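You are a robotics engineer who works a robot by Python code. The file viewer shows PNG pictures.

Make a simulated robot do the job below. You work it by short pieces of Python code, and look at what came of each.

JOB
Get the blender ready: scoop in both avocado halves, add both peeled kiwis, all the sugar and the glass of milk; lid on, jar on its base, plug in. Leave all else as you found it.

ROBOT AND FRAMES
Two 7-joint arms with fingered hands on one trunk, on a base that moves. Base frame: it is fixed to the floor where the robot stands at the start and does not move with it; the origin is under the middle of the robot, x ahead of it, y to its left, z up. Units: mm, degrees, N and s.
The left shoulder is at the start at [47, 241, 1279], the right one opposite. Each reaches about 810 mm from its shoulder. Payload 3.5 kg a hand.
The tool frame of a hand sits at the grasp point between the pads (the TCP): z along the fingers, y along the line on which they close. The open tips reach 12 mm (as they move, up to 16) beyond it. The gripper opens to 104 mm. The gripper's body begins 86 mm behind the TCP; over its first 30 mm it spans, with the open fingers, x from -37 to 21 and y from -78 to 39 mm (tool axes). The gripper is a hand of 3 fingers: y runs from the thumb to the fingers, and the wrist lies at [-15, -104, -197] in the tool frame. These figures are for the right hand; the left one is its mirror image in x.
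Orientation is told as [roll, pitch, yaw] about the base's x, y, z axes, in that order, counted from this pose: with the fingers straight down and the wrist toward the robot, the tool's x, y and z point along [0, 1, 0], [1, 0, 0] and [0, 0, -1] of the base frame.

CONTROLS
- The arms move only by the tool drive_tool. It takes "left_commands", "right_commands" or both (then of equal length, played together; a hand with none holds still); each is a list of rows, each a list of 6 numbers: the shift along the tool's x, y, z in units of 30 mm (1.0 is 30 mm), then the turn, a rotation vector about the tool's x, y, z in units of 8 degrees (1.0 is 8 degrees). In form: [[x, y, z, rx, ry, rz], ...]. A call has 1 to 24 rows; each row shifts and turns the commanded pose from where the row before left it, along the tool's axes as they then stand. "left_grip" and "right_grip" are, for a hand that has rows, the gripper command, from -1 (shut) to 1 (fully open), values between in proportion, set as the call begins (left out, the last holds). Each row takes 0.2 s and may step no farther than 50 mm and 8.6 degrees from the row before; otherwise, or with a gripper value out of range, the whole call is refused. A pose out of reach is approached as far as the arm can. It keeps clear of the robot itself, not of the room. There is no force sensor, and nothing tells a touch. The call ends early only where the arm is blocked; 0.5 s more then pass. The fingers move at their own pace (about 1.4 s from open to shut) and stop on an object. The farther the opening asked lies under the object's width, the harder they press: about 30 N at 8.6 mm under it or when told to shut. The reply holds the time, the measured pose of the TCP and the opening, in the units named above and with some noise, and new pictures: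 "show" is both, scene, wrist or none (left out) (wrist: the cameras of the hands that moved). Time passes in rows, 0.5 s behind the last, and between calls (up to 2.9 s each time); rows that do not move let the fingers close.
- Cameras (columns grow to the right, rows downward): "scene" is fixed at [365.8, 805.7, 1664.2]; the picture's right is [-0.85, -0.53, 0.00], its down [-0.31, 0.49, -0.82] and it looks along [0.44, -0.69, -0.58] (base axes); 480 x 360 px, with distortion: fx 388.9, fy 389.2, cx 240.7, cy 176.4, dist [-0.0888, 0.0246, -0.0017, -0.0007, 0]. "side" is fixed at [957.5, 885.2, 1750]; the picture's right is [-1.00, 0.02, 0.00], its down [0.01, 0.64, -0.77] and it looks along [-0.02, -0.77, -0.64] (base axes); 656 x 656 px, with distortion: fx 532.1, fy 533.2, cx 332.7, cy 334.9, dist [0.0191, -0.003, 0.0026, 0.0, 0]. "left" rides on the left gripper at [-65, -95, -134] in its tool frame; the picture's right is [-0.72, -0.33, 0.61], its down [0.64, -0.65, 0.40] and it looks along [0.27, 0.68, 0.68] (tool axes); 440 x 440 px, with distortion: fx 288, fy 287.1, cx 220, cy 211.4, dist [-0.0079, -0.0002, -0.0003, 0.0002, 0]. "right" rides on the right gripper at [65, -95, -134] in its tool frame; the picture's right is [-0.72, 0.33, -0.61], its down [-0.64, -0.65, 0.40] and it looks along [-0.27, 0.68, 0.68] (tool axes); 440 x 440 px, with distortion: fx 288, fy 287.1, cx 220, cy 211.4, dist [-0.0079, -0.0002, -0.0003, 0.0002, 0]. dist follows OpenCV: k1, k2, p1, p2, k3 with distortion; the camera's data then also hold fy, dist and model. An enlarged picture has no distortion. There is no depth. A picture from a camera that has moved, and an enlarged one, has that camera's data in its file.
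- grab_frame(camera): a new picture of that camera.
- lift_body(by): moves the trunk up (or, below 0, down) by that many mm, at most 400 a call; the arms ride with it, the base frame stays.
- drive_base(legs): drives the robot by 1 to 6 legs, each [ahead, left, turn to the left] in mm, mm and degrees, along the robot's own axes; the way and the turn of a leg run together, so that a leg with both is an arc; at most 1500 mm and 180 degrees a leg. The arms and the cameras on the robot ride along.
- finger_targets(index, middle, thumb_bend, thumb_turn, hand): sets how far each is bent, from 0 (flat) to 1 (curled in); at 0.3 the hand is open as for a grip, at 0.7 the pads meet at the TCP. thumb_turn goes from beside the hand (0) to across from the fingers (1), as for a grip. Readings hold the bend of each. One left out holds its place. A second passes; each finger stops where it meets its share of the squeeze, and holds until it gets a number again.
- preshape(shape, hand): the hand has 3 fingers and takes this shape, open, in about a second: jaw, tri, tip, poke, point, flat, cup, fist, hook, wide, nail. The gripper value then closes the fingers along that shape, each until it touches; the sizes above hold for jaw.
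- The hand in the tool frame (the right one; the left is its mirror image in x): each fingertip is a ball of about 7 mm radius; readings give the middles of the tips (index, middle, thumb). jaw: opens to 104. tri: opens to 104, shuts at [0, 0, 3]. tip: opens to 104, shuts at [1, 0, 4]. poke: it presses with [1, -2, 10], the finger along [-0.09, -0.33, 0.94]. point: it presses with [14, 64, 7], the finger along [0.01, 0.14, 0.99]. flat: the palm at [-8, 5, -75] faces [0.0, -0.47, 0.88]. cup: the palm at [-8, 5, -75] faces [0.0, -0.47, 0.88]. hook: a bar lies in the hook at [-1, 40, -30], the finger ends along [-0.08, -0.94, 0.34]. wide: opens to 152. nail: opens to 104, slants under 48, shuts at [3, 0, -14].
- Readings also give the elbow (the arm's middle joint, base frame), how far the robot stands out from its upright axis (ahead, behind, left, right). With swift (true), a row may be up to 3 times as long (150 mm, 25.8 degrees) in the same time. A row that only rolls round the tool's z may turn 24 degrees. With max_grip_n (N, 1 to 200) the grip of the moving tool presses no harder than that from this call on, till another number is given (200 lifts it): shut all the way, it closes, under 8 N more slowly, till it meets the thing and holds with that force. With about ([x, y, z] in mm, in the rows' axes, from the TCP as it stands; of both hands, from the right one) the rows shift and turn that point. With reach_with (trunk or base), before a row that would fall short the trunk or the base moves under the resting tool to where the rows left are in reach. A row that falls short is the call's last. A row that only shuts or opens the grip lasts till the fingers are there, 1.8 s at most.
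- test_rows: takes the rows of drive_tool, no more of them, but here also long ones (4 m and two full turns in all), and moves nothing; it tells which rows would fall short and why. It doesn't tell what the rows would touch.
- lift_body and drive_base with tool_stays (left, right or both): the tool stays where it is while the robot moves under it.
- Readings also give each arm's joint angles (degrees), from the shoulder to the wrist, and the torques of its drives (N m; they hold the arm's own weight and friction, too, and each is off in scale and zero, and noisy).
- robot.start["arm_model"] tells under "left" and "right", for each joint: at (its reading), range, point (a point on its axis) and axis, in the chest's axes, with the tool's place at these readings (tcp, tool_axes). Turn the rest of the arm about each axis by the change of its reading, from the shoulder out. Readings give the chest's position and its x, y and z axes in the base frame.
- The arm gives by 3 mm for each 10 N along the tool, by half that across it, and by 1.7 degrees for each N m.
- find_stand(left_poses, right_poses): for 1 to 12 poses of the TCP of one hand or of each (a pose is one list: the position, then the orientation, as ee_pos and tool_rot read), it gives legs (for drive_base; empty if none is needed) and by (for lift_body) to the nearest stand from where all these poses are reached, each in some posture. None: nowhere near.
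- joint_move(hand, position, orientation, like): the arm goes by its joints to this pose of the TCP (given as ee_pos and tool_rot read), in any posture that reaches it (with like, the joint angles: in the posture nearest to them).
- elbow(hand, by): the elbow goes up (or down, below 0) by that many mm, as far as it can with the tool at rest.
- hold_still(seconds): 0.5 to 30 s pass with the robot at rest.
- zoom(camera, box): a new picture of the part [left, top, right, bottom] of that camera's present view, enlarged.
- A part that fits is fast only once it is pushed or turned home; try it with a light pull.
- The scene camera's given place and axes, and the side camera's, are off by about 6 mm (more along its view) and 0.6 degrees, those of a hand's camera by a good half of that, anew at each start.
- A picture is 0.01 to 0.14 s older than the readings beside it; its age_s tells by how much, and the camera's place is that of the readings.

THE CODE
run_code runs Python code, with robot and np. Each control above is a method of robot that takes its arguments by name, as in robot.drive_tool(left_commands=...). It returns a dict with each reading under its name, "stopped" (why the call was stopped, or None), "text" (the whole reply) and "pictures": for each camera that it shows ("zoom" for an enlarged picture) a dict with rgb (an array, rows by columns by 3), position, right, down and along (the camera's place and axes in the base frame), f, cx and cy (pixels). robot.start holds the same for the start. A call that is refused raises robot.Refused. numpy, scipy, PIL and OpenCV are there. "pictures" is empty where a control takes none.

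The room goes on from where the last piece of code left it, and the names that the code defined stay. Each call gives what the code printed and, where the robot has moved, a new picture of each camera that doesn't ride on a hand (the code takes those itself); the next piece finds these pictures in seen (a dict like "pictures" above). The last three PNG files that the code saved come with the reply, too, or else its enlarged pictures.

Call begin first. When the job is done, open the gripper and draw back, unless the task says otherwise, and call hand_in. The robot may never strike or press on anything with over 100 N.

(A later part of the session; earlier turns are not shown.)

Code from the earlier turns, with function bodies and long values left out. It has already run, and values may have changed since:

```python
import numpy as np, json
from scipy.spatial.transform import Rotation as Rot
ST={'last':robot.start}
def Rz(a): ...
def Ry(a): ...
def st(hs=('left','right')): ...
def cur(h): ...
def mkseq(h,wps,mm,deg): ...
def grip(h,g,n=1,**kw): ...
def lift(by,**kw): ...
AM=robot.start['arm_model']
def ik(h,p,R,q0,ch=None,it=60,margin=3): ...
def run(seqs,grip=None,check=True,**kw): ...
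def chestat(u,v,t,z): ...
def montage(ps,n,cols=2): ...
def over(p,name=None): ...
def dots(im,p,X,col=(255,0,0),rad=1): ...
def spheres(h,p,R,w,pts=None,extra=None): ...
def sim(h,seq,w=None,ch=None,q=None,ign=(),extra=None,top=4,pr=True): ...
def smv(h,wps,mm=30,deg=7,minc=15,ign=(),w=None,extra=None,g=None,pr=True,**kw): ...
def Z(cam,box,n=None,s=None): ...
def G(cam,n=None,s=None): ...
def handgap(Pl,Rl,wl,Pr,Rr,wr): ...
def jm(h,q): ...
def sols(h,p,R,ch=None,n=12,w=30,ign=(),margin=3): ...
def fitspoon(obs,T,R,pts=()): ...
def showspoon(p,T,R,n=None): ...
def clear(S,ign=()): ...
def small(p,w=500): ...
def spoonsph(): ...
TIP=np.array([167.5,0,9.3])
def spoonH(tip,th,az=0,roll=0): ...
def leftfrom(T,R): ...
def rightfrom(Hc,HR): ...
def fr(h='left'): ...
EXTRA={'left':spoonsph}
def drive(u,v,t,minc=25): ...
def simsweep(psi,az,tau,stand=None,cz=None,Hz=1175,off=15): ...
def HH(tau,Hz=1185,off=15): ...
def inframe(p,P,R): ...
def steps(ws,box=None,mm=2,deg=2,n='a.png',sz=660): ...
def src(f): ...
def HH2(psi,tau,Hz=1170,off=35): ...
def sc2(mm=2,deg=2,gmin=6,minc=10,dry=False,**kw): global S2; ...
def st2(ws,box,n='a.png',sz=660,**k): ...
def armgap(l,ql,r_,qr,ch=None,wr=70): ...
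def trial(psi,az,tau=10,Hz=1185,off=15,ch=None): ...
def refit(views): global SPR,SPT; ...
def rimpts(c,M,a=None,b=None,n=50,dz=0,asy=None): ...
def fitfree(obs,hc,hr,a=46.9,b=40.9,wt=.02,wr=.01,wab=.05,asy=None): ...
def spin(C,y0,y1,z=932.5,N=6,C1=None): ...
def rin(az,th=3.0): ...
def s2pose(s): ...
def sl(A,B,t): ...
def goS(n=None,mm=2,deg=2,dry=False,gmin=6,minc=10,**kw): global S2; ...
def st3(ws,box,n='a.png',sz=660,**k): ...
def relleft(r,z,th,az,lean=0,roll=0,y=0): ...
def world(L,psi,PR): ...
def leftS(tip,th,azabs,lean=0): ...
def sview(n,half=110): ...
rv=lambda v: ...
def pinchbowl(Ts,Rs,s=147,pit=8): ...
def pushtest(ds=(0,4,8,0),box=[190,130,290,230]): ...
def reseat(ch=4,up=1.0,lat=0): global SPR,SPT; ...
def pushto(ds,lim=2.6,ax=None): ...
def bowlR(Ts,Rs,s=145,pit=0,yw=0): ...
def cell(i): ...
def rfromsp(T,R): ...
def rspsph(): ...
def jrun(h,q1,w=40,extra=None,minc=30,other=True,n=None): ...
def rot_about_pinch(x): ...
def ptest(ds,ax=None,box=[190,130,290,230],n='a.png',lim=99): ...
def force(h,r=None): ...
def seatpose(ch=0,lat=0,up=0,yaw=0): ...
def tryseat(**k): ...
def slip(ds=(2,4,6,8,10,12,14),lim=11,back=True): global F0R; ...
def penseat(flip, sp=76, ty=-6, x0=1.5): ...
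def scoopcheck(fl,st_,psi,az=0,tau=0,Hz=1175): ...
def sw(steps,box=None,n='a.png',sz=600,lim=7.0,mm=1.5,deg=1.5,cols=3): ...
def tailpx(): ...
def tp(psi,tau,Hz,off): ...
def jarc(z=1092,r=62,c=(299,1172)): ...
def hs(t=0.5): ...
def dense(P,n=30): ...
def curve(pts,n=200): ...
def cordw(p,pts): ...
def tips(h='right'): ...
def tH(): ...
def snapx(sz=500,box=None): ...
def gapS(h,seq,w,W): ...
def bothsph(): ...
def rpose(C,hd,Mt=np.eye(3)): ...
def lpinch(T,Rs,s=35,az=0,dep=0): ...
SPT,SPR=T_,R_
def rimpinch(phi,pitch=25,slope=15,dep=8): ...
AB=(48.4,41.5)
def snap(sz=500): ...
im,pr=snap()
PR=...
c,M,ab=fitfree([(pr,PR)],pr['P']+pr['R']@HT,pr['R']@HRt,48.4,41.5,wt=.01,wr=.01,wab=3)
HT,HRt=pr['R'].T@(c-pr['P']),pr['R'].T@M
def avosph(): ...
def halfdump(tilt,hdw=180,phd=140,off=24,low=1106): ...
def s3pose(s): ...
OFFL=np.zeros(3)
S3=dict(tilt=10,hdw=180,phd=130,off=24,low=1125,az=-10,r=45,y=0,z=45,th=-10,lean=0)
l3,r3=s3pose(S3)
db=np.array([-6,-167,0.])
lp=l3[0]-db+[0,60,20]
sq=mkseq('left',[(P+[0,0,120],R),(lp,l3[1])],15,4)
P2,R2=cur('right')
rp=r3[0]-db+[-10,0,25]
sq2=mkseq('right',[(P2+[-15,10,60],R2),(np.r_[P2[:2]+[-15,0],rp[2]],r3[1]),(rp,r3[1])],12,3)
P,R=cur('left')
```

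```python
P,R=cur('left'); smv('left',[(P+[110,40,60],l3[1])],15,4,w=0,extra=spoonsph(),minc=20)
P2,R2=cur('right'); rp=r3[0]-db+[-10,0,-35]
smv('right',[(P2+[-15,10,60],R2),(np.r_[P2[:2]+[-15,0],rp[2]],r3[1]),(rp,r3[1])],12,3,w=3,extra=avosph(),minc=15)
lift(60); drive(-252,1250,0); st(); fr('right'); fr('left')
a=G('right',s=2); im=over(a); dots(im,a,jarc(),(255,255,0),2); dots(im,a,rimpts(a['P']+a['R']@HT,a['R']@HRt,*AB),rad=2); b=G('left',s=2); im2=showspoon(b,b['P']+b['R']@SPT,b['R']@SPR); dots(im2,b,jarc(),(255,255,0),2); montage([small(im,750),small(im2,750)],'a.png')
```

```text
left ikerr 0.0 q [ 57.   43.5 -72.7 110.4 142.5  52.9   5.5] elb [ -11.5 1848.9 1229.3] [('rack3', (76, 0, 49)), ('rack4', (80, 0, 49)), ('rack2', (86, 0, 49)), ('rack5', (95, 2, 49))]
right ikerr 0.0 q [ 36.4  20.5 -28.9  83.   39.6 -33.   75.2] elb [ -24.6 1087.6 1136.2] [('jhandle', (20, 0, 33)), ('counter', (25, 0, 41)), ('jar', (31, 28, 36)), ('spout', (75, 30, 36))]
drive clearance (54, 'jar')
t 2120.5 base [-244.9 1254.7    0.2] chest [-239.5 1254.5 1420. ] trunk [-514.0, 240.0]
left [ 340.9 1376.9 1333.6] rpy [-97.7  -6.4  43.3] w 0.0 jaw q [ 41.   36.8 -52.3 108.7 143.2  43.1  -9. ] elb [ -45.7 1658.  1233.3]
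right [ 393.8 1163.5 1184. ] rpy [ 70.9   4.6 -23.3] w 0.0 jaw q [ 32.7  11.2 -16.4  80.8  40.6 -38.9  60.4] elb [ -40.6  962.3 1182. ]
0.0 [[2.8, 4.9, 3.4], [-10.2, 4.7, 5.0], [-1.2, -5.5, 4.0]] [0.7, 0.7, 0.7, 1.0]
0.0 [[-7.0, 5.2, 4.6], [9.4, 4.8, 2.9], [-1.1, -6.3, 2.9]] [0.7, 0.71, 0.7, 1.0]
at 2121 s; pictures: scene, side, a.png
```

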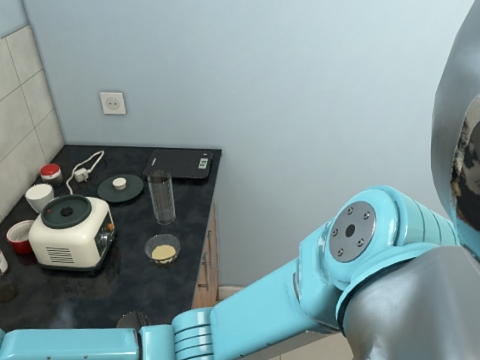

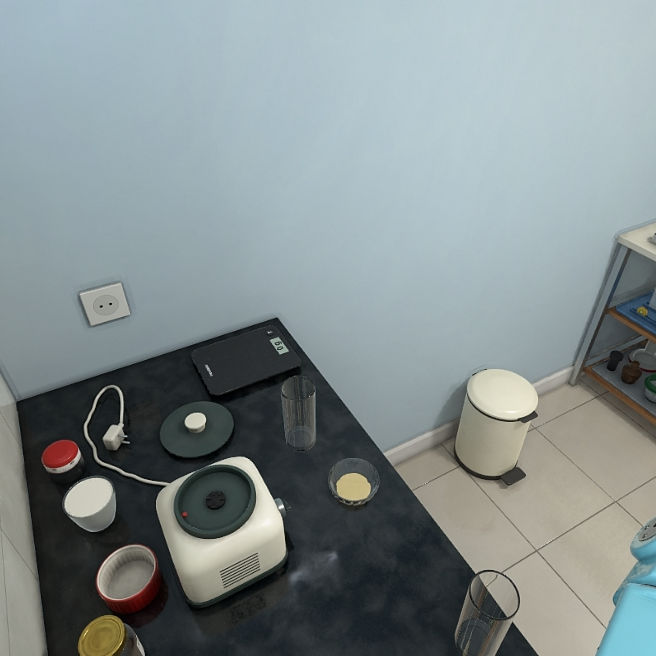

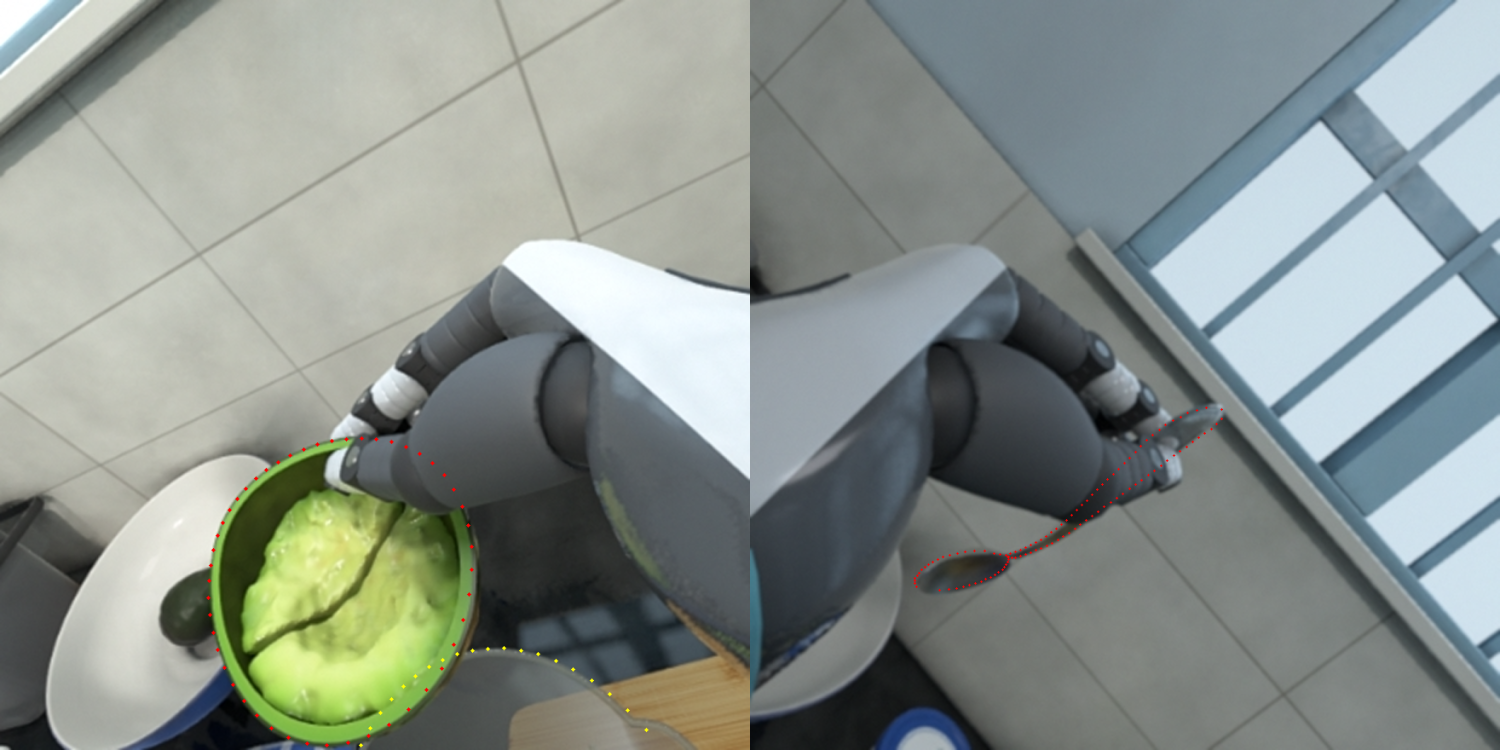

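```python
def go3(mm=2,deg=2,gmin=10,minc=8,**kw):
    global S3
    s1=dict(S3); s1.update(kw); l1,r1=s3pose(s1); l0,r0=cur('left'),cur('right'); tp_=SPT+SPR@TIP
    def relp(l,r): return r[1].T@(l[0]+l[1]@tp_-r[0]), r[1].T@l[1]
    (a0,A0),(a1,A1)=relp(l0,r0),relp(l1,r1); ang=lambda A,B:np.degrees(np.linalg.norm(Rot.from_matrix(A.T@B).as_rotvec()))
    n=int(max(1,np.ceil(np.linalg.norm(a1-a0)/mm),np.ceil(ang(A0,A1)/deg),np.ceil(ang(r0[1],r1[1])/deg),np.ceil(np.linalg.norm(r1[0]-r0[0])/(2*mm))))
    L=[];Rq=[]
    for i in range(1,n+1):
        t=i/n; Rr=sl(r0[1],r1[1],t); Pr=r0[0]+(r1[0]-r0[0])*t; Rl=Rr@sl(A0,A1,t); L.append((Pr+Rr@(a0+(a1-a0)*t)-Rl@tp_,Rl)); Rq.append((Pr,Rr))
    g=min(handgap(*l,0,*r_,3)[0] for l,r_ in zip(L,Rq))
    e1,b1,_=sim('left',L,w=0,extra=spoonsph(),pr=False); e2,b2,_=sim('right',Rq,w=3,extra=avosph(),pr=False)
    print('gap',g,b1[0],b2[0],round(e1,1),round(e2,1))
    if g<gmin or b1[0][1][0]<minc or b2[0][1][0]<minc or max(e1,e2)>2: raise RuntimeError('close')
    run({'left':L,'right':Rq}); S3=s1
def view3(sz=600,box=(70,150,360,440)):
    b=G('left',s=2); T=b['P']+b['R']@SPT; R=b['R']@SPR; p=Z('right',list(box)); hc=p['P']+p['R']@HT; hr=p['R']@HRt
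    im=showspoon(p,T,R); dots(im,p,rimpts(hc,hr,*AB),(0,0,255),2); dots(im,p,jarc(),(255,255,0),2)
    im2=showspoon(b,T,R); dots(im2,b,jarc(),(255,255,0),2); print('tip',hr.T@(T+R@TIP-hc),ST['last']['left_fingertips'],ST['last']['right_fingertips'])
    return small(im,sz),small(im2,sz)
grip('left',-1,1,max_grip_n=22)
S3.update(off=20,low=1120)
go3(mm=10,deg=4,tilt=20,r=42,z=50,th=0)
go3(mm=5,deg=3,r=41,z=10,th=-8); hs()
l,r=s3pose(S3); a=G('right'); b=G('left'); OFFL=OFFL+((l[0]-OFFL-r[0])-(b['P']-a['P'])); print(OFFL); go3(z=6)
montage(view3(750),'a.png')
```

```text
gap 116.9 ('jar', (121, 18, 49)) ('jar', (26, 18, 43)) 0.2 0.2
gap 87.9 ('jar', (87, 8, 49)) ('jar', (26, 8, 43)) 0.3 0.0
[-0.7 -0.6 -0.5]
gap 86.6 ('jar', (83, 2, 49)) ('jar', (26, 2, 43)) 0.0 0.0
tip [39.6 -7.2  5.9] [[-5.1, 5.3, 4.9], [12.8, 4.1, 3.3], [-0.1, -5.9, 3.3]] [[2.8, 4.9, 3.4], [-11.3, 4.9, 3.7], [-1.2, -5.5, 4.0]]
at 2129 s; pictures: scene, side, a.png
```

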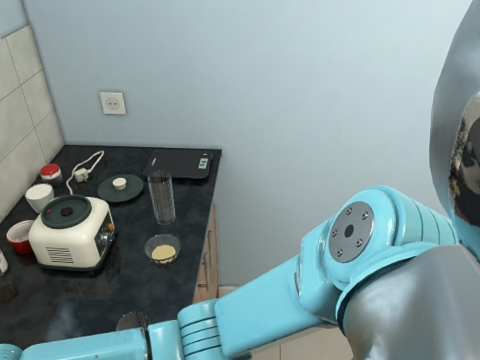

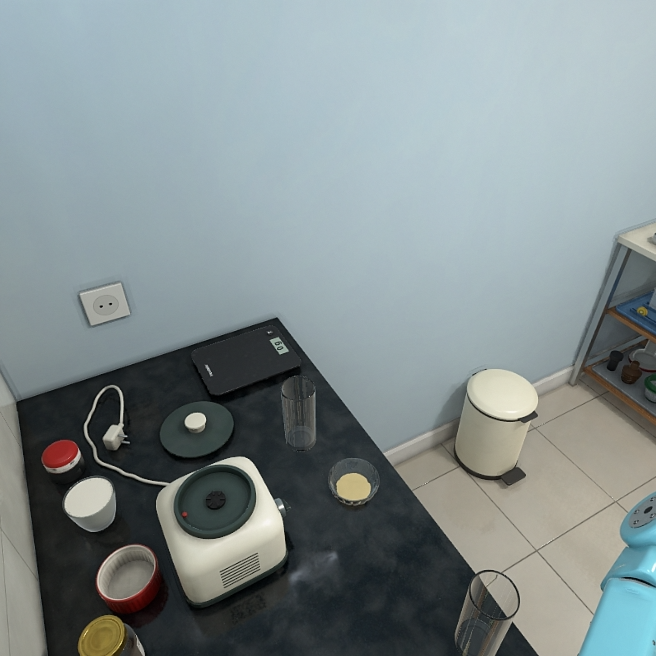

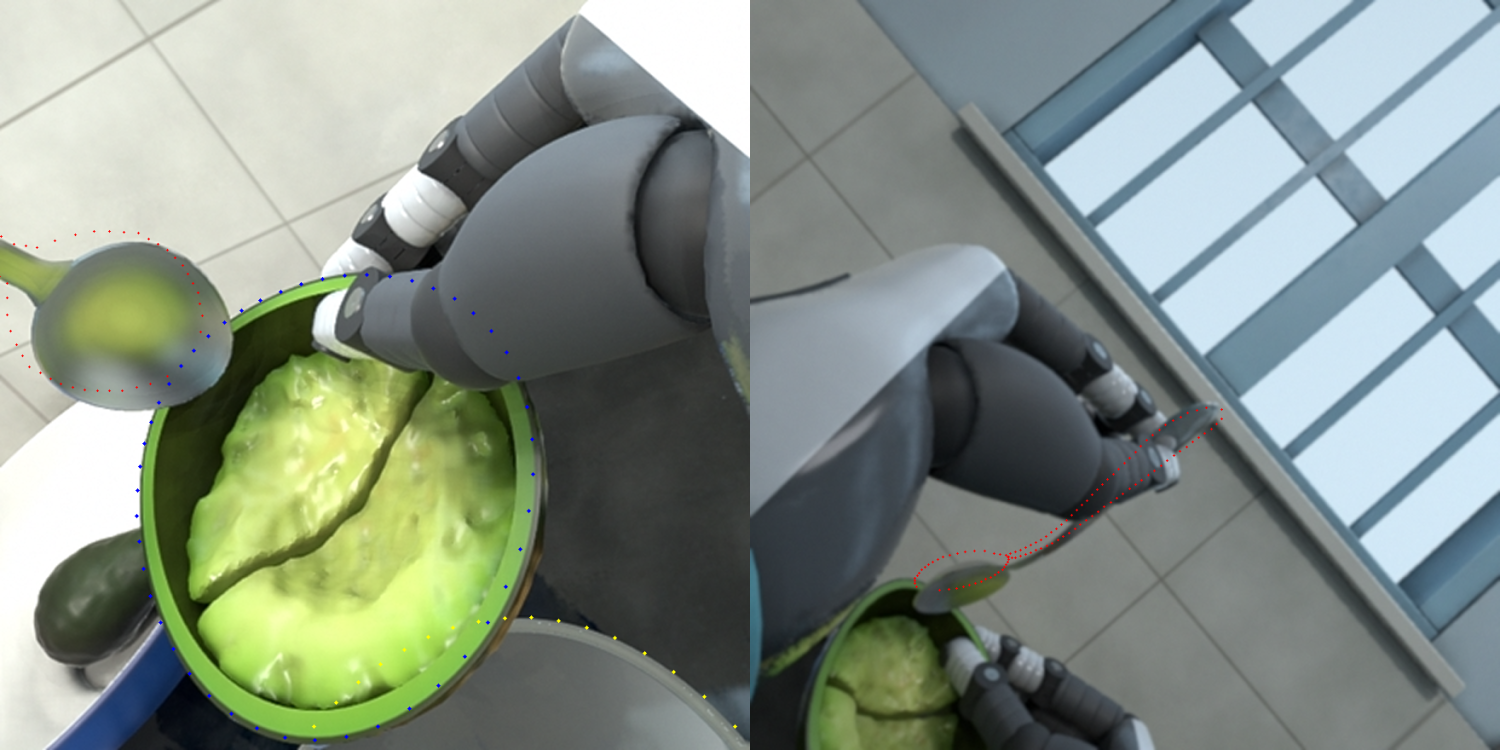

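```python
B1=G('left'); PA1=Z('right',[20,200,200,380],'a.png'); PL1=Z('left',[85,205,295,415],'b.png')
```

```text
at 2129 s; pictures: a.png, b.png
```

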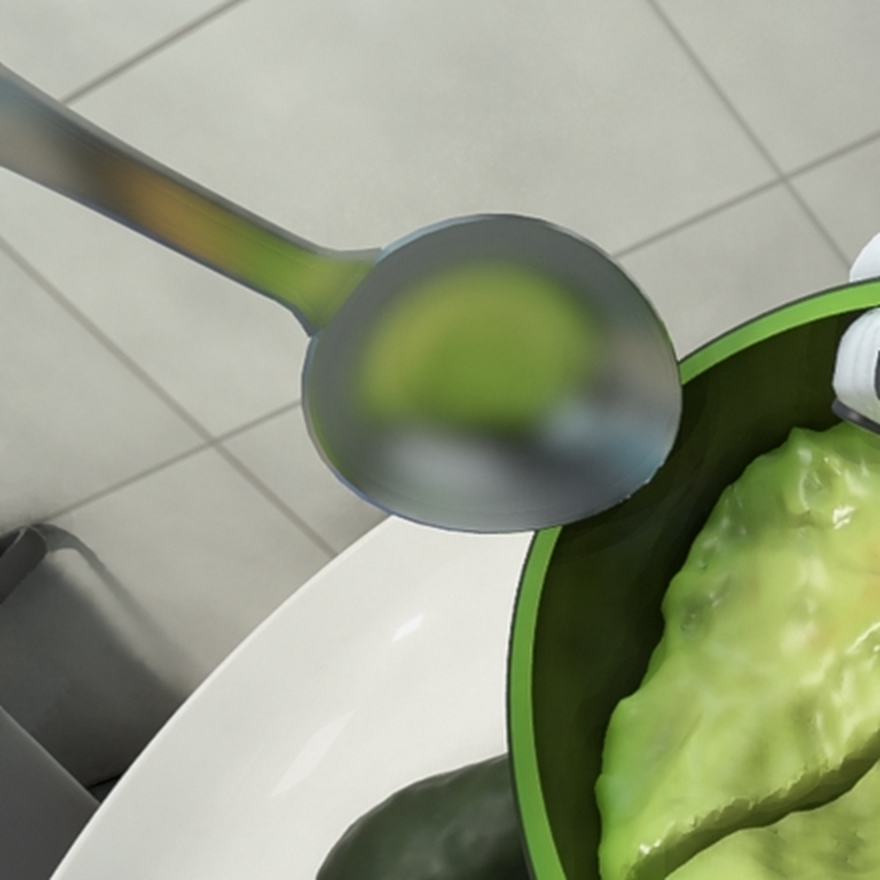

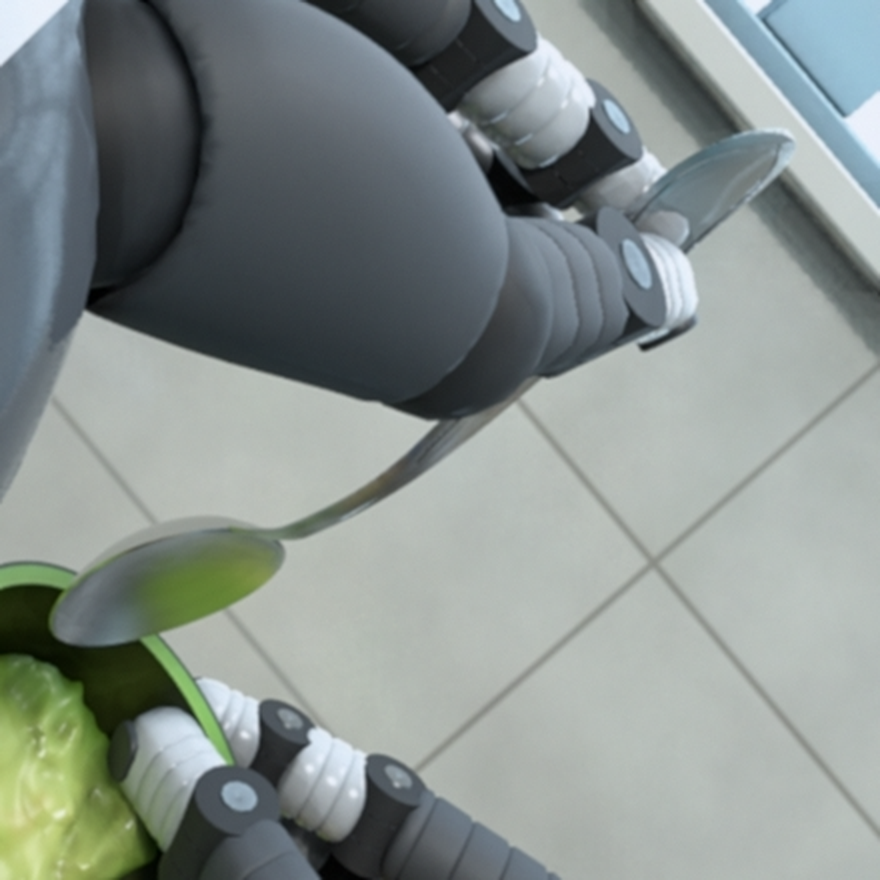

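```python
PTa=np.array([(420,230),(490,213),(560,227),(620,267),(665,330),(682,395),(670,452),(630,497),(570,524),(500,533),(420,522),(350,486),(310,430),(305,365),(290,312),(220,272),(120,222),(10,168),(320,248),(250,210),(150,155),(50,92)],float)
PTl=np.array([(50,622),(70,643),(120,645),(180,626),(240,600),(280,565),(66,593),(120,553),(200,531),(330,505),(380,475),(420,442),(340,525),(420,478),(490,418),(660,182),(700,152),(750,131),(770,185),(735,210),(700,240)],float)
obs=[(inframe(PA1,B1['P'],B1['R']),PTa),(inframe(PL1,PL1['P'],PL1['R']),PTl)]
T_,R_,e=fitspoon(obs,SPT,SPR,pts=[(obs[1][0],0,792,140)]); print(e,T_,R_.round(2).tolist(),T_+R_@TIP,'old',SPT,SPT+SPR@TIP); SPT,SPR=T_,R_
go3(r=39,z=5,az=-5); ims=[view3(500)[0]]
for s in (dict(r=38,z=-6,th=-14),dict(r=34,z=-15,th=-14),dict(r=29,z=-20,th=-8,tilt=28),dict(r=22,z=-23,th=0,tilt=35)):
    go3(**s); v=view3(500); ims.append(v[0])
ims.append(v[1]); montage(ims,'a.png',3)
```

```text
0.5009079456164169 [-30.3   0.5   4.6] [[0.99, 0.01, 0.12], [0.12, -0.06, -0.99], [0.0, 1.0, -0.06]] [137.2  10.9   4.2] old [-31.1  -1.6   4.7] [135.1  20.9   3.6]
gap 80.7 ('jar', (78, 0, 49)) ('jar', (26, 4, 43)) 0.1 0.0
tip [37.4 -2.3  5.5] [[-5.1, 5.3, 4.9], [12.8, 4.1, 3.3], [0.4, -4.8, 3.3]] [[2.8, 4.9, 3.4], [-11.3, 4.9, 3.7], [-1.2, -5.5, 4.0]]
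gap 67.7 ('jar', (70, 5, 49)) ('jar', (26, 5, 43)) 0.3 0.0
tip [37.9 -2.  -5.9] [[-5.1, 5.3, 4.9], [9.5, 2.8, 2.0], [0.3, -5.8, 3.7]] [[2.8, 4.9, 3.4], [-9.8, 5.3, 5.1], [-1.2, -5.5, 4.0]]
gap 65.5 ('jar', (61, 4, 49)) ('jar', (26, 4, 43)) 0.0 0.0
tip [ 34.9  -2.6 -14.2] [[-5.1, 5.3, 4.9], [9.5, 2.8, 2.0], [0.3, -5.8, 3.7]] [[2.8, 4.9, 3.4], [-9.8, 5.3, 5.1], [-1.2, -5.5, 4.0]]
gap 67.0 ('jar', (58, 4, 49)) ('jar', (26, 4, 43)) 0.2 0.1
tip [ 28.3  -1.2 -18. ] [[-5.1, 5.3, 4.9], [10.4, 4.5, 3.4], [0.1, -4.4, 2.4]] [[2.8, 4.9, 3.4], [-11.1, 5.0, 3.8], [-1.2, -5.5, 4.0]]
gap 75.4 ('jar', (56, 4, 49)) ('jar', (26, 0, 43)) 0.1 0.2
tip [ 23.    0.7 -22. ] [[-5.1, 5.3, 4.9], [10.5, 5.1, 3.4], [0.1, -4.4, 2.4]] [[2.8, 4.9, 3.4], [-10.4, 5.1, 5.0], [-2.3, -6.1, 3.9]]
at 2136 s; pictures: scene, side, a.png
```

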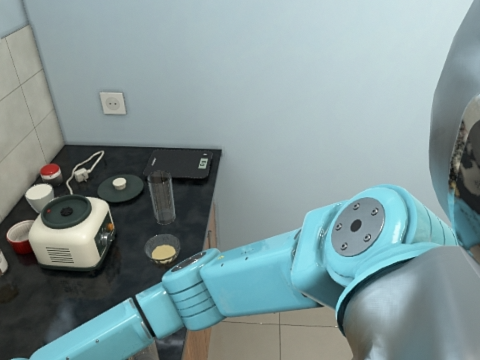

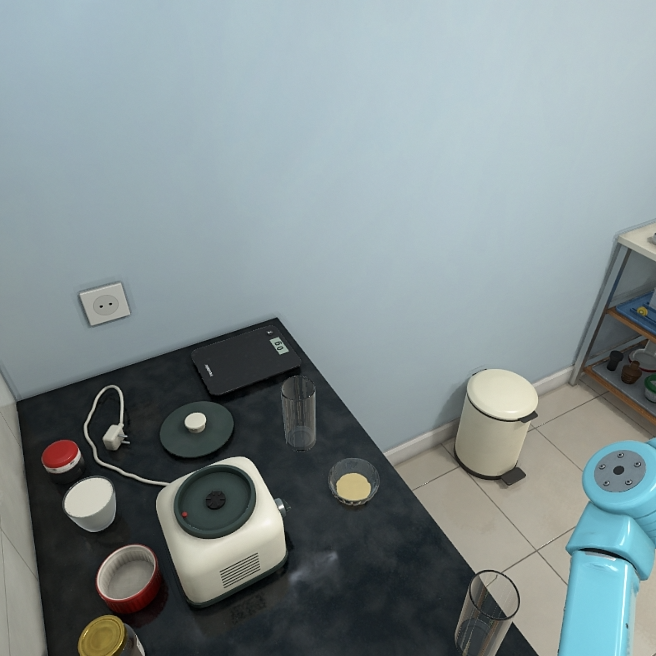

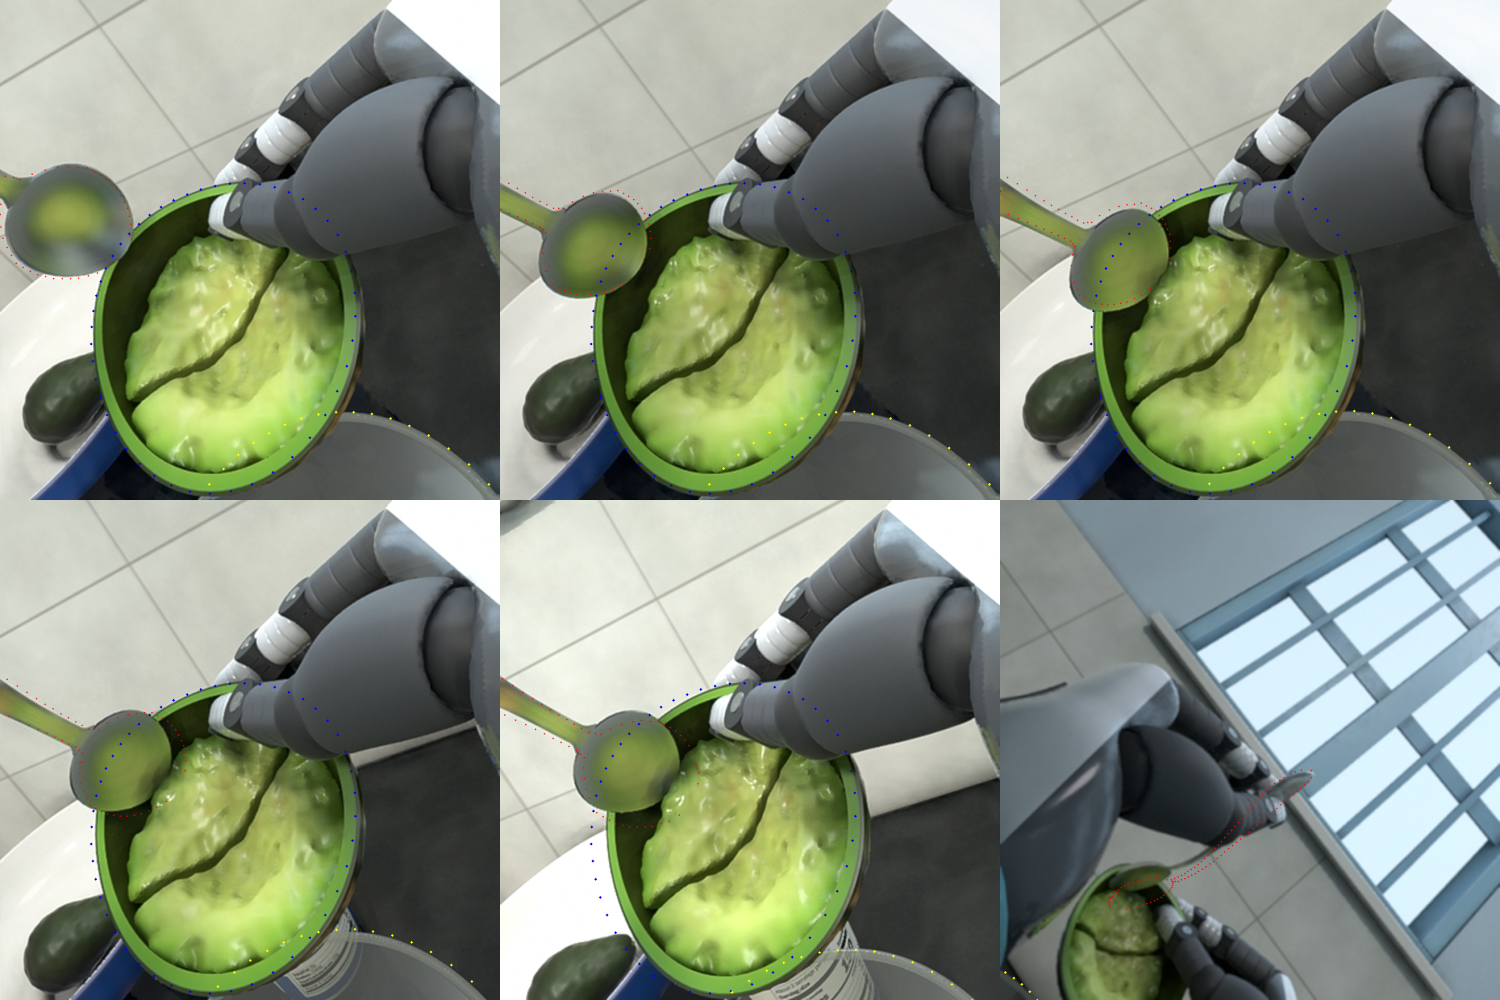

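```python
ims=[]
for s in (dict(r=27,z=-19,tilt=45,th=0),dict(tilt=55,off=22),dict(tilt=64,off=23,low=1124)):
    go3(mm=2,deg=2,minc=5,**s); hs(0.7); v=view3(600); ims+=list(v)
montage(ims[0::2]+ims[1::2],'a.png',3)
```

```text
gap 84.8 ('jar', (54, 5, 36)) ('jar', (27, 2, 43)) 0.0 0.0
tip [ 26.6  -0.7 -18. ] [[-5.1, 5.3, 4.9], [10.5, 5.1, 3.4], [0.1, -4.4, 2.4]] [[2.8, 4.9, 3.4], [-10.4, 5.1, 5.0], [-2.3, -6.1, 3.9]]
gap 88.1 ('jar', (41, 5, 36)) ('jar', (28, 2, 43)) 0.0 0.3
tip [ 28.7  -1.6 -18. ] [[-5.1, 5.3, 4.9], [10.5, 5.1, 3.4], [0.1, -4.4, 2.4]] [[2.8, 4.9, 3.4], [-10.4, 5.1, 5.0], [-2.3, -6.1, 3.9]]
gap 88.1 ('jar', (34, 4, 36)) ('jar', (29, 4, 36)) 1.0 0.3
tip [ 27.1  -0.1 -19.3] [[-5.1, 5.3, 4.9], [10.5, 5.1, 3.4], [0.1, -4.4, 2.4]] [[2.8, 4.9, 3.4], [-10.4, 5.1, 5.0], [-2.3, -6.1, 3.9]]
at 2142 s; pictures: scene, side, a.png
```

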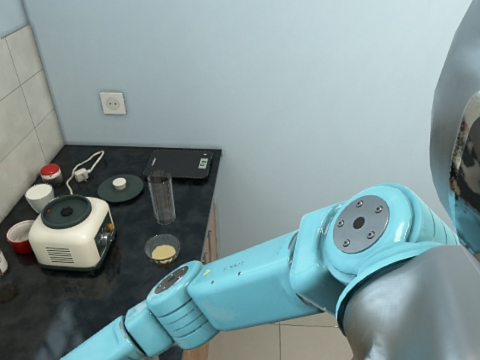

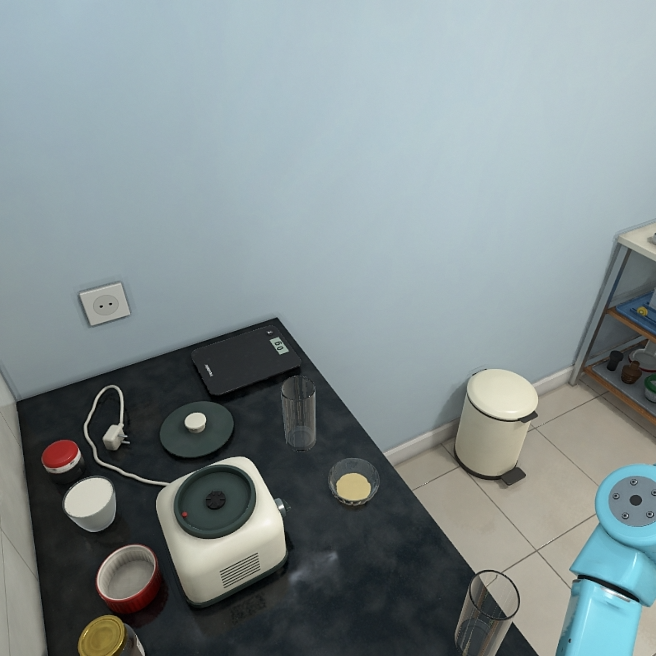

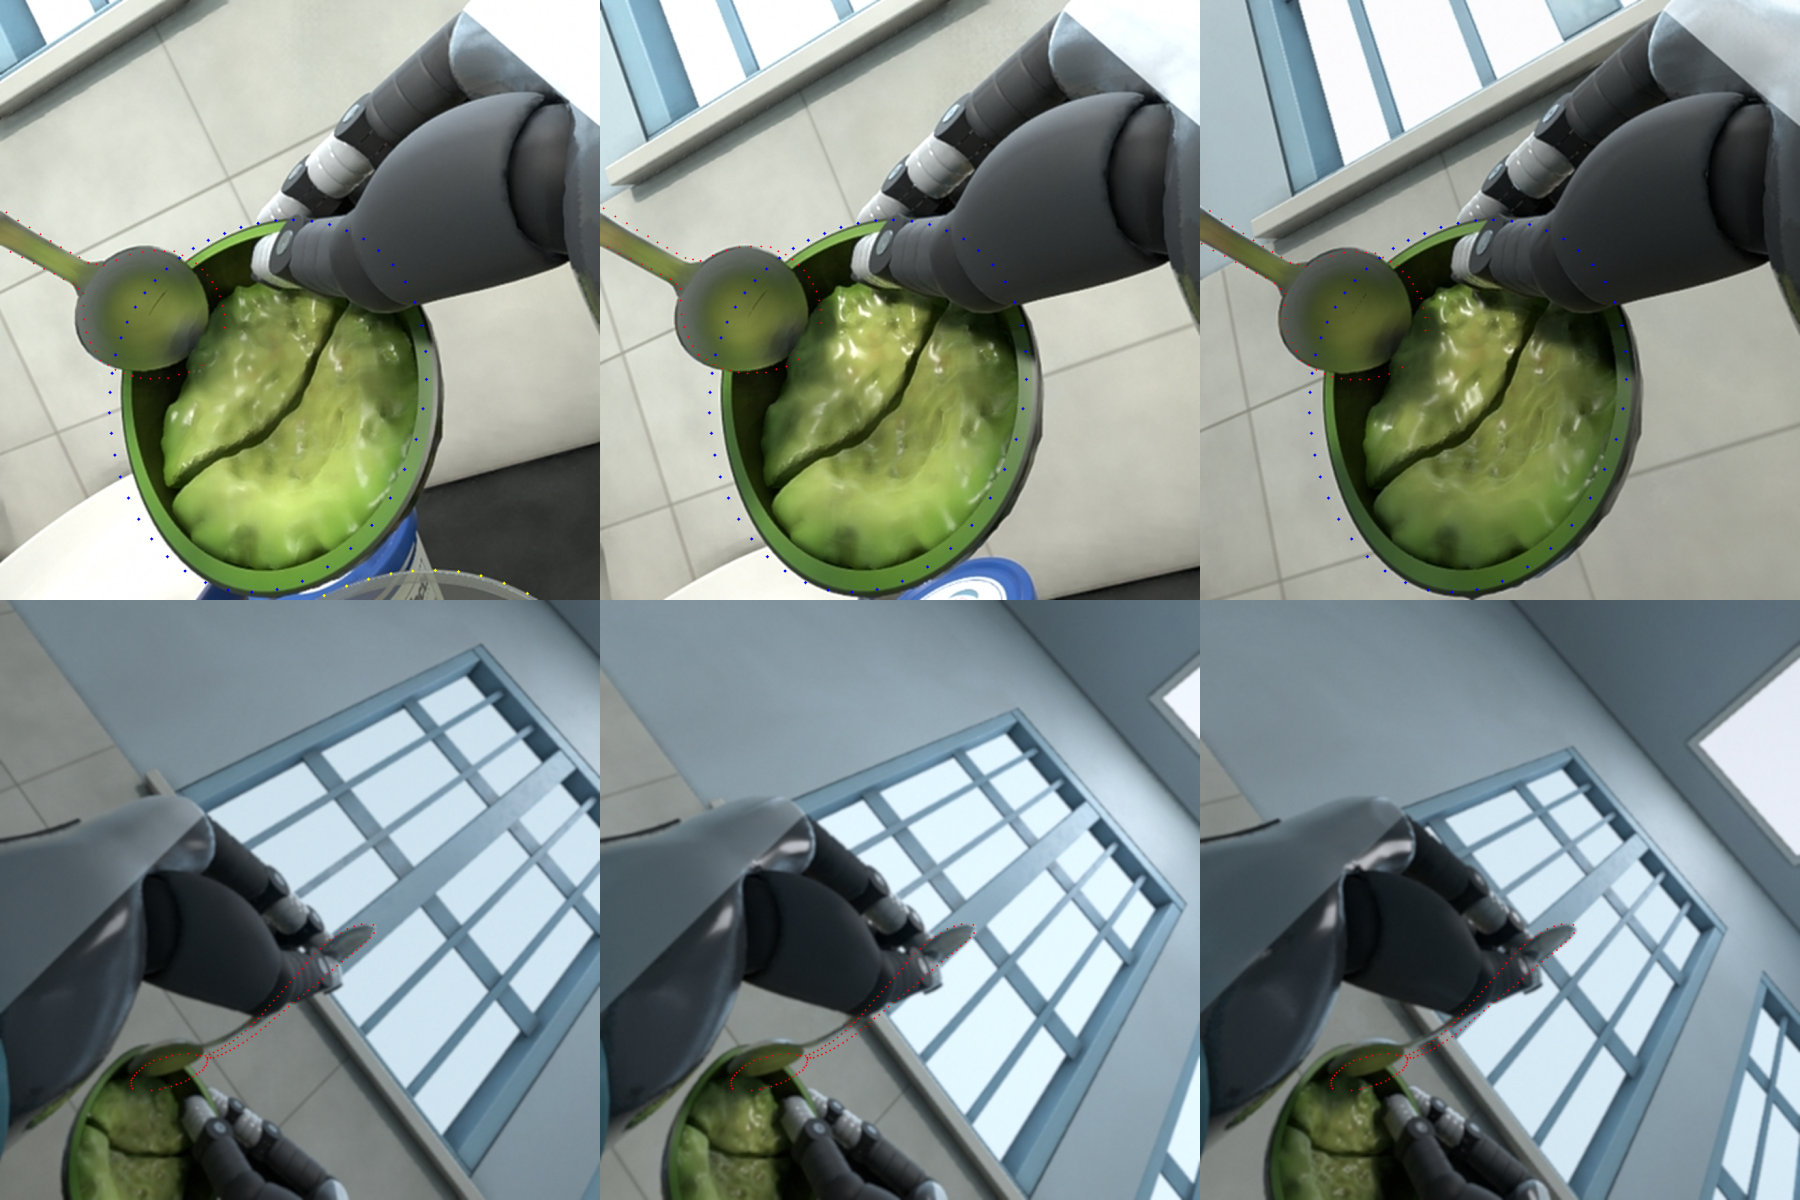

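```python
ims=[]
for s in (dict(r=21,z=-20,th=0),dict(r=15,z=-21,th=0),):
    go3(mm=2,deg=2,minc=5,**s); hs(0.7); v=view3(700); ims+=list(v)
montage(ims[0::2]+ims[1::2],'a.png',2)
```

```text
gap 82.8 ('jar', (32, 3, 36)) ('jar', (29, 3, 36)) 6.4 0.0
Traceback (most recent call last):
  File "code477", line 3, in <module>
    go3(mm=2,deg=2,minc=5,**s); hs(0.7); v=view3(700); ims+=list(v)
    ~~~^^^^^^^^^^^^^^^^^^^^^^^
  File "code473", line 13, in go3
    if g<gmin or b1[0][1][0]<minc or b2[0][1][0]<minc or max(e1,e2)>2: raise RuntimeError('close')
                                                                       ^^^^^^^^^^^^^^^^^^^^^^^^^^^
RuntimeError: close
at 2142 s; pictures: none, as the robot has not moved
```

```python
st(); print(AM['left']['range']); l,r=s3pose(dict(S3,r=10,z=-21)); print(ik('left',*l,ST['last']['left_joint angles'])[:3]); print([(x[0],x[2].round()) for x in sols('left',*l,n=8,w=0)])
for b in ((-245,1255,0,1360),(-250,1180,0,1420),(-250,1180,0,1360)):
    ch=chestat(*b); print(b,[(round(jm(h,ik(h,*x,ST['last'][h+'_joint angles'],ch)[0])),ik(h,*x,ST['last'][h+'_joint angles'],ch)[0].round()) for h,x in (('left',l),('right',r))])
```

```text
t 2142.5 base [-245.  1254.4    0.2] chest [-239.2 1253.3 1420.6] trunk [-514.0, 240.0]
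left [ 245.1 1199.  1236.5] rpy [-141.6  -32.5   61.4] w 0.0 jaw q [ 44.3 -14.6 -84.9  21.5  71.9  97.5  57.5] elb [ -21.6 1393.8 1213.1]
right [ 362.5 1156.7 1195.3] rpy [ 97.3 -44.  -33.3] w 0.0 jaw q [ 44.   23.3 -66.   54.1  50.1  52.2  58.4] elb [ -17.2  917.  1219.9]
[[-66.0, 170.0], [-23.0, 147.0], [-147.0, 147.0], [2.0, 144.0], [-164.0, 164.0], [-115.0, 115.0], [-172.0, 172.0]]
(array([ 42.9, -13. , -85.8,  25. ,  70.7,  98.6,  54.8]), np.float64(14.0704968909897), np.float64(1.0945891981135165))
[]
(-245, 1255, 0, 1360) [(19, array([ 47.,  -4., -85.,  50.,  71.,  91.,  41.])), (53, array([ 44.,  30., -60.,  73.,  56.,  40.,  50.]))]
(-250, 1180, 0, 1420) [(17, array([ 43.,  -1., -85.,  37.,  71.,  98.,  55.])), (36, array([ 45.,  13., -65.,  49.,  51.,  50.,  52.]))]
(-250, 1180, 0, 1360) [(25, array([ 47.,  10., -84.,  64.,  72.,  90.,  41.])), (42, array([ 44.,  19., -59.,  69.,  56.,  38.,  42.]))]
at 2142 s; pictures: none, as the robot has not moved
```

```python
go3(mm=3,minc=5,r=32,z=-10,th=-3); go3(mm=4,minc=5,r=34,z=18,th=-3)
lift(-60,tool_stays='both'); st(); go3(mm=3,minc=5); hs()
B1=G('left'); PA1=Z('right',[60,190,340,440],'a.png'); PL1=Z('left',[85,205,295,415],'b.png')
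```

```text
gap 85.4 ('jar', (35, 0, 36)) ('jar', (29, 3, 36)) 1.3 0.0
gap 85.5 ('jar', (41, 0, 36)) ('jar', (29, 7, 36)) 0.2 0.0
t 2147.5 base [-245.  1254.4    0.2] chest [-232.6 1253.1 1360.2] trunk [-454.0, 300.0]
left [ 211.6 1198.4 1253.1] rpy [-143.9  -34.3   64.4] w 0.0 jaw q [ 46.3   3.6 -84.   67.5  70.4  87.7  29.7] elb [   0.1 1484.8 1145.7]
right [ 361.2 1157.6 1197.2] rpy [ 97.4 -43.8 -33.2] w 0.0 jaw q [ 45.   30.4 -61.8  71.9  56.7  41.2  50.1] elb [ -11.   883.3 1167.1]
gap 89.2 ('jar', (62, 0, 36)) ('jar', (29, 0, 36)) 0.1 0.0
at 2149 s; pictures: scene, side, a.png, b.png
```

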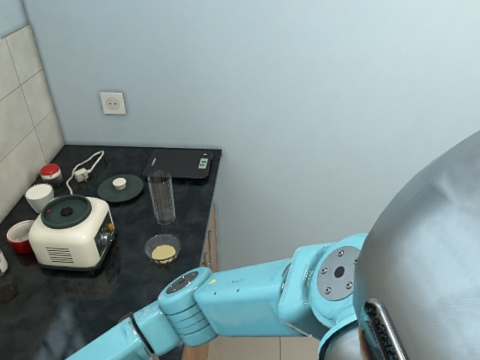

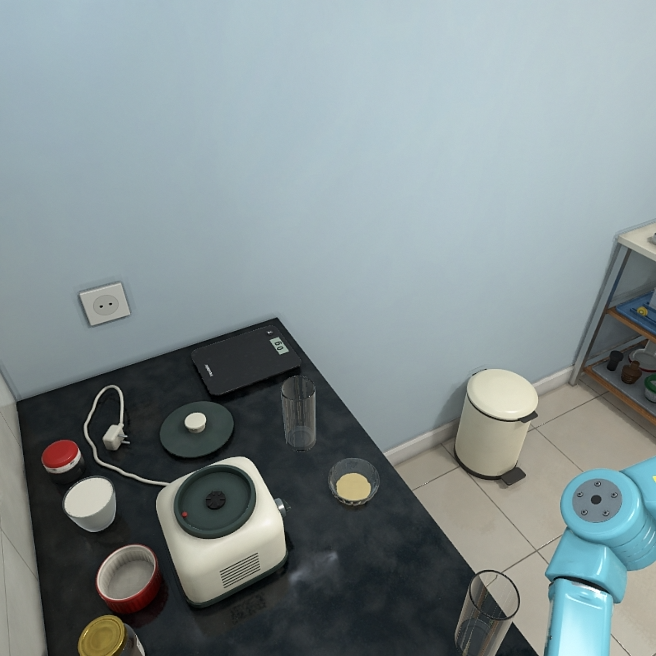

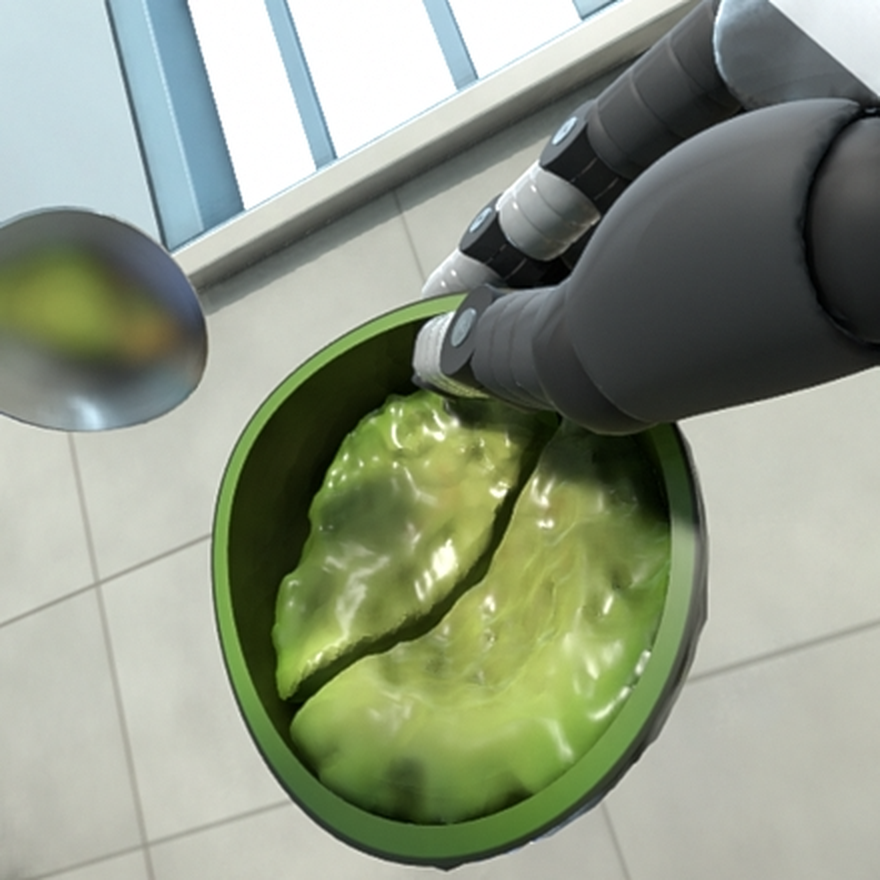

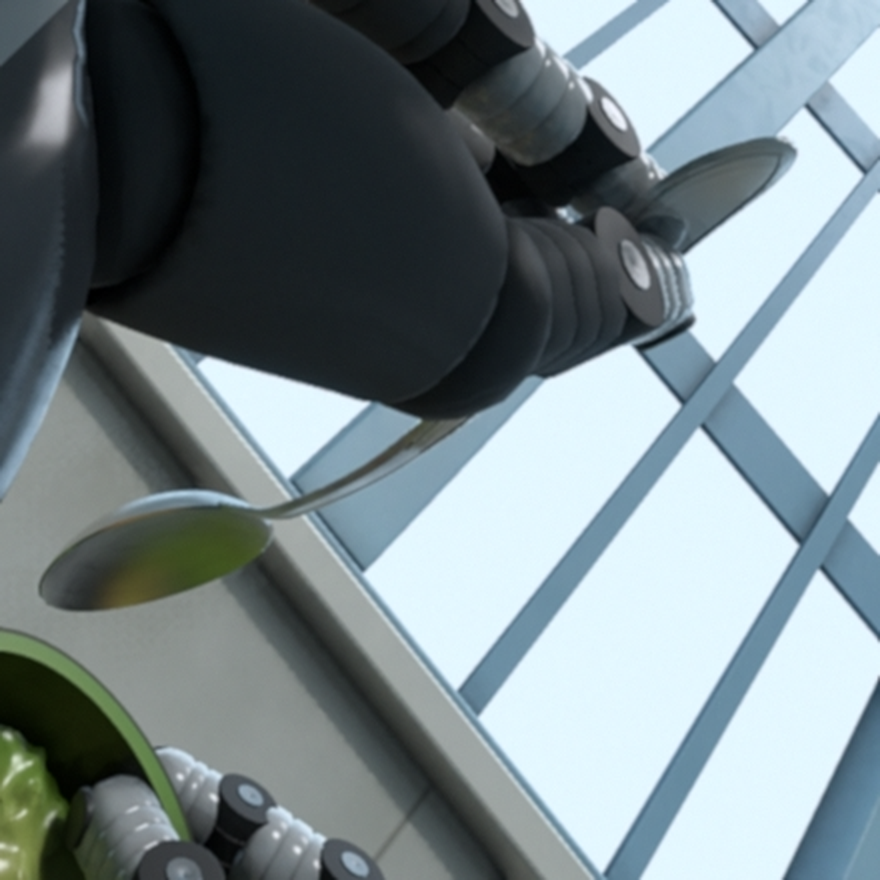

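```python
PR=np.array([(211,560),(220,480),(250,415),(300,362),(370,318),(430,296),(680,430),(697,490),(700,560),(688,650),(650,735),(590,805),(520,850),(445,866),(370,855),(305,815),(255,750),(222,660)],float)
c,M,ab=fitfree([(PA1,PR)],PA1['P']+PA1['R']@HT,PA1['R']@HRt,48.4,41.5,wt=.01,wr=.01,wab=3)
HT,HRt=PA1['R'].T@(c-PA1['P']),PA1['R'].T@M; print('tips in H',tH())
PTa=np.array([(5,225),(70,207),(130,222),(180,265),(205,320),(200,375),(165,415),(100,432),(40,427)],float)
PTl=np.array([(40,590),(60,609),(110,610),(170,596),(230,574),(268,542),(55,560),(110,524),(190,504),(320,490),(370,462),(420,425),(330,508),(400,472),(450,433),(660,182),(700,157),(750,139),(770,188),(735,213),(700,240)],float)
obs=[(inframe(PA1,B1['P'],B1['R']),PTa),(inframe(PL1,PL1['P'],PL1['R']),PTl)]
T_,R_,e=fitspoon(obs,SPT,SPR,pts=[(obs[1][0],0,794,148)]); print(e,T_,T_+R_@TIP,'old',SPT,SPT+SPR@TIP); SPT,SPR=T_,R_
for phd in (85,100,115):
  for hdw in (145,160,175):
    out=[]; q=np.array(ST['last']['left_joint angles']); q2=np.array(ST['last']['right_joint angles'])
    for tilt in (70,85,100):
        l,r=s3pose(dict(S3,phd=phd,hdw=hdw,tilt=tilt,low=1106,off=26,r=33,z=-15,th=-12)); q,e,ea,pl=ik('left',*l,q); q2,e2,ea2,pr_=ik('right',*r,q2)
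        cl=min((round(v[0]),k) for k,v in clear(spheres('left',*l,0,pl)).items()); cr=min((round(v[0]),k) for k,v in clear(spheres('right',*r,3,pr_)).items())
        out.append((round(jm('left',q)) if e+ea<1 else -1,cl[0],round(jm('right',q2)) if e2+ea2<1 else -1,cr[0]))
    print(phd,hdw,out)
```

```text
c [ 343.9 1172.8 1163.1] head 70.3 n [-0.9 -0.   0.4] ab 48.4 41.5 dx [-1.7 -0.5 -2.7 -0.2 -2.9 -3.4] rms 0.39
tips in H [array([ 20.2, -38.3,  -3.2]), array([ 15.2, -36.8, -15.4]), array([ 15.2, -28.4,  -3.8])]
0.6213132757274157 [-30.4  -1.3   3.8] [136.4  16.9   1.3] old [-30.3   0.5   4.6] [137.2  10.9   4.2]
85 145 [(-1, 9, 29, 71), (-1, -5, 32, 73), (-1, -34, 36, 70)]
85 160 [(-1, 10, 50, 71), (-1, -20, 46, 73), (-1, -61, 45, 70)]
85 175 [(-1, -6, 56, 71), (-1, -47, 59, 73), (-1, -83, 57, 70)]
100 145 [(-1, 5, 18, 70), (-1, -23, 34, 62), (-1, -50, 46, 54)]
100 160 [(-1, 5, 51, 70), (-1, -23, 52, 62), (-1, -50, 54, 54)]
100 175 [(-1, 6, 63, 70), (-1, -24, 62, 62), (-1, -50, 60, 54)]
115 145 [(-1, -7, 38, 46), (-1, -28, 44, 39), (-1, -74, 47, 34)]
115 160 [(-1, 5, 52, 46), (-1, -28, 54, 39), (-1, -73, 53, 34)]
115 175 [(-1, 5, 58, 46), (-1, -28, 56, 39), (-1, -73, 53, 34)]
at 2149 s; pictures: none, as the robot has not moved
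```

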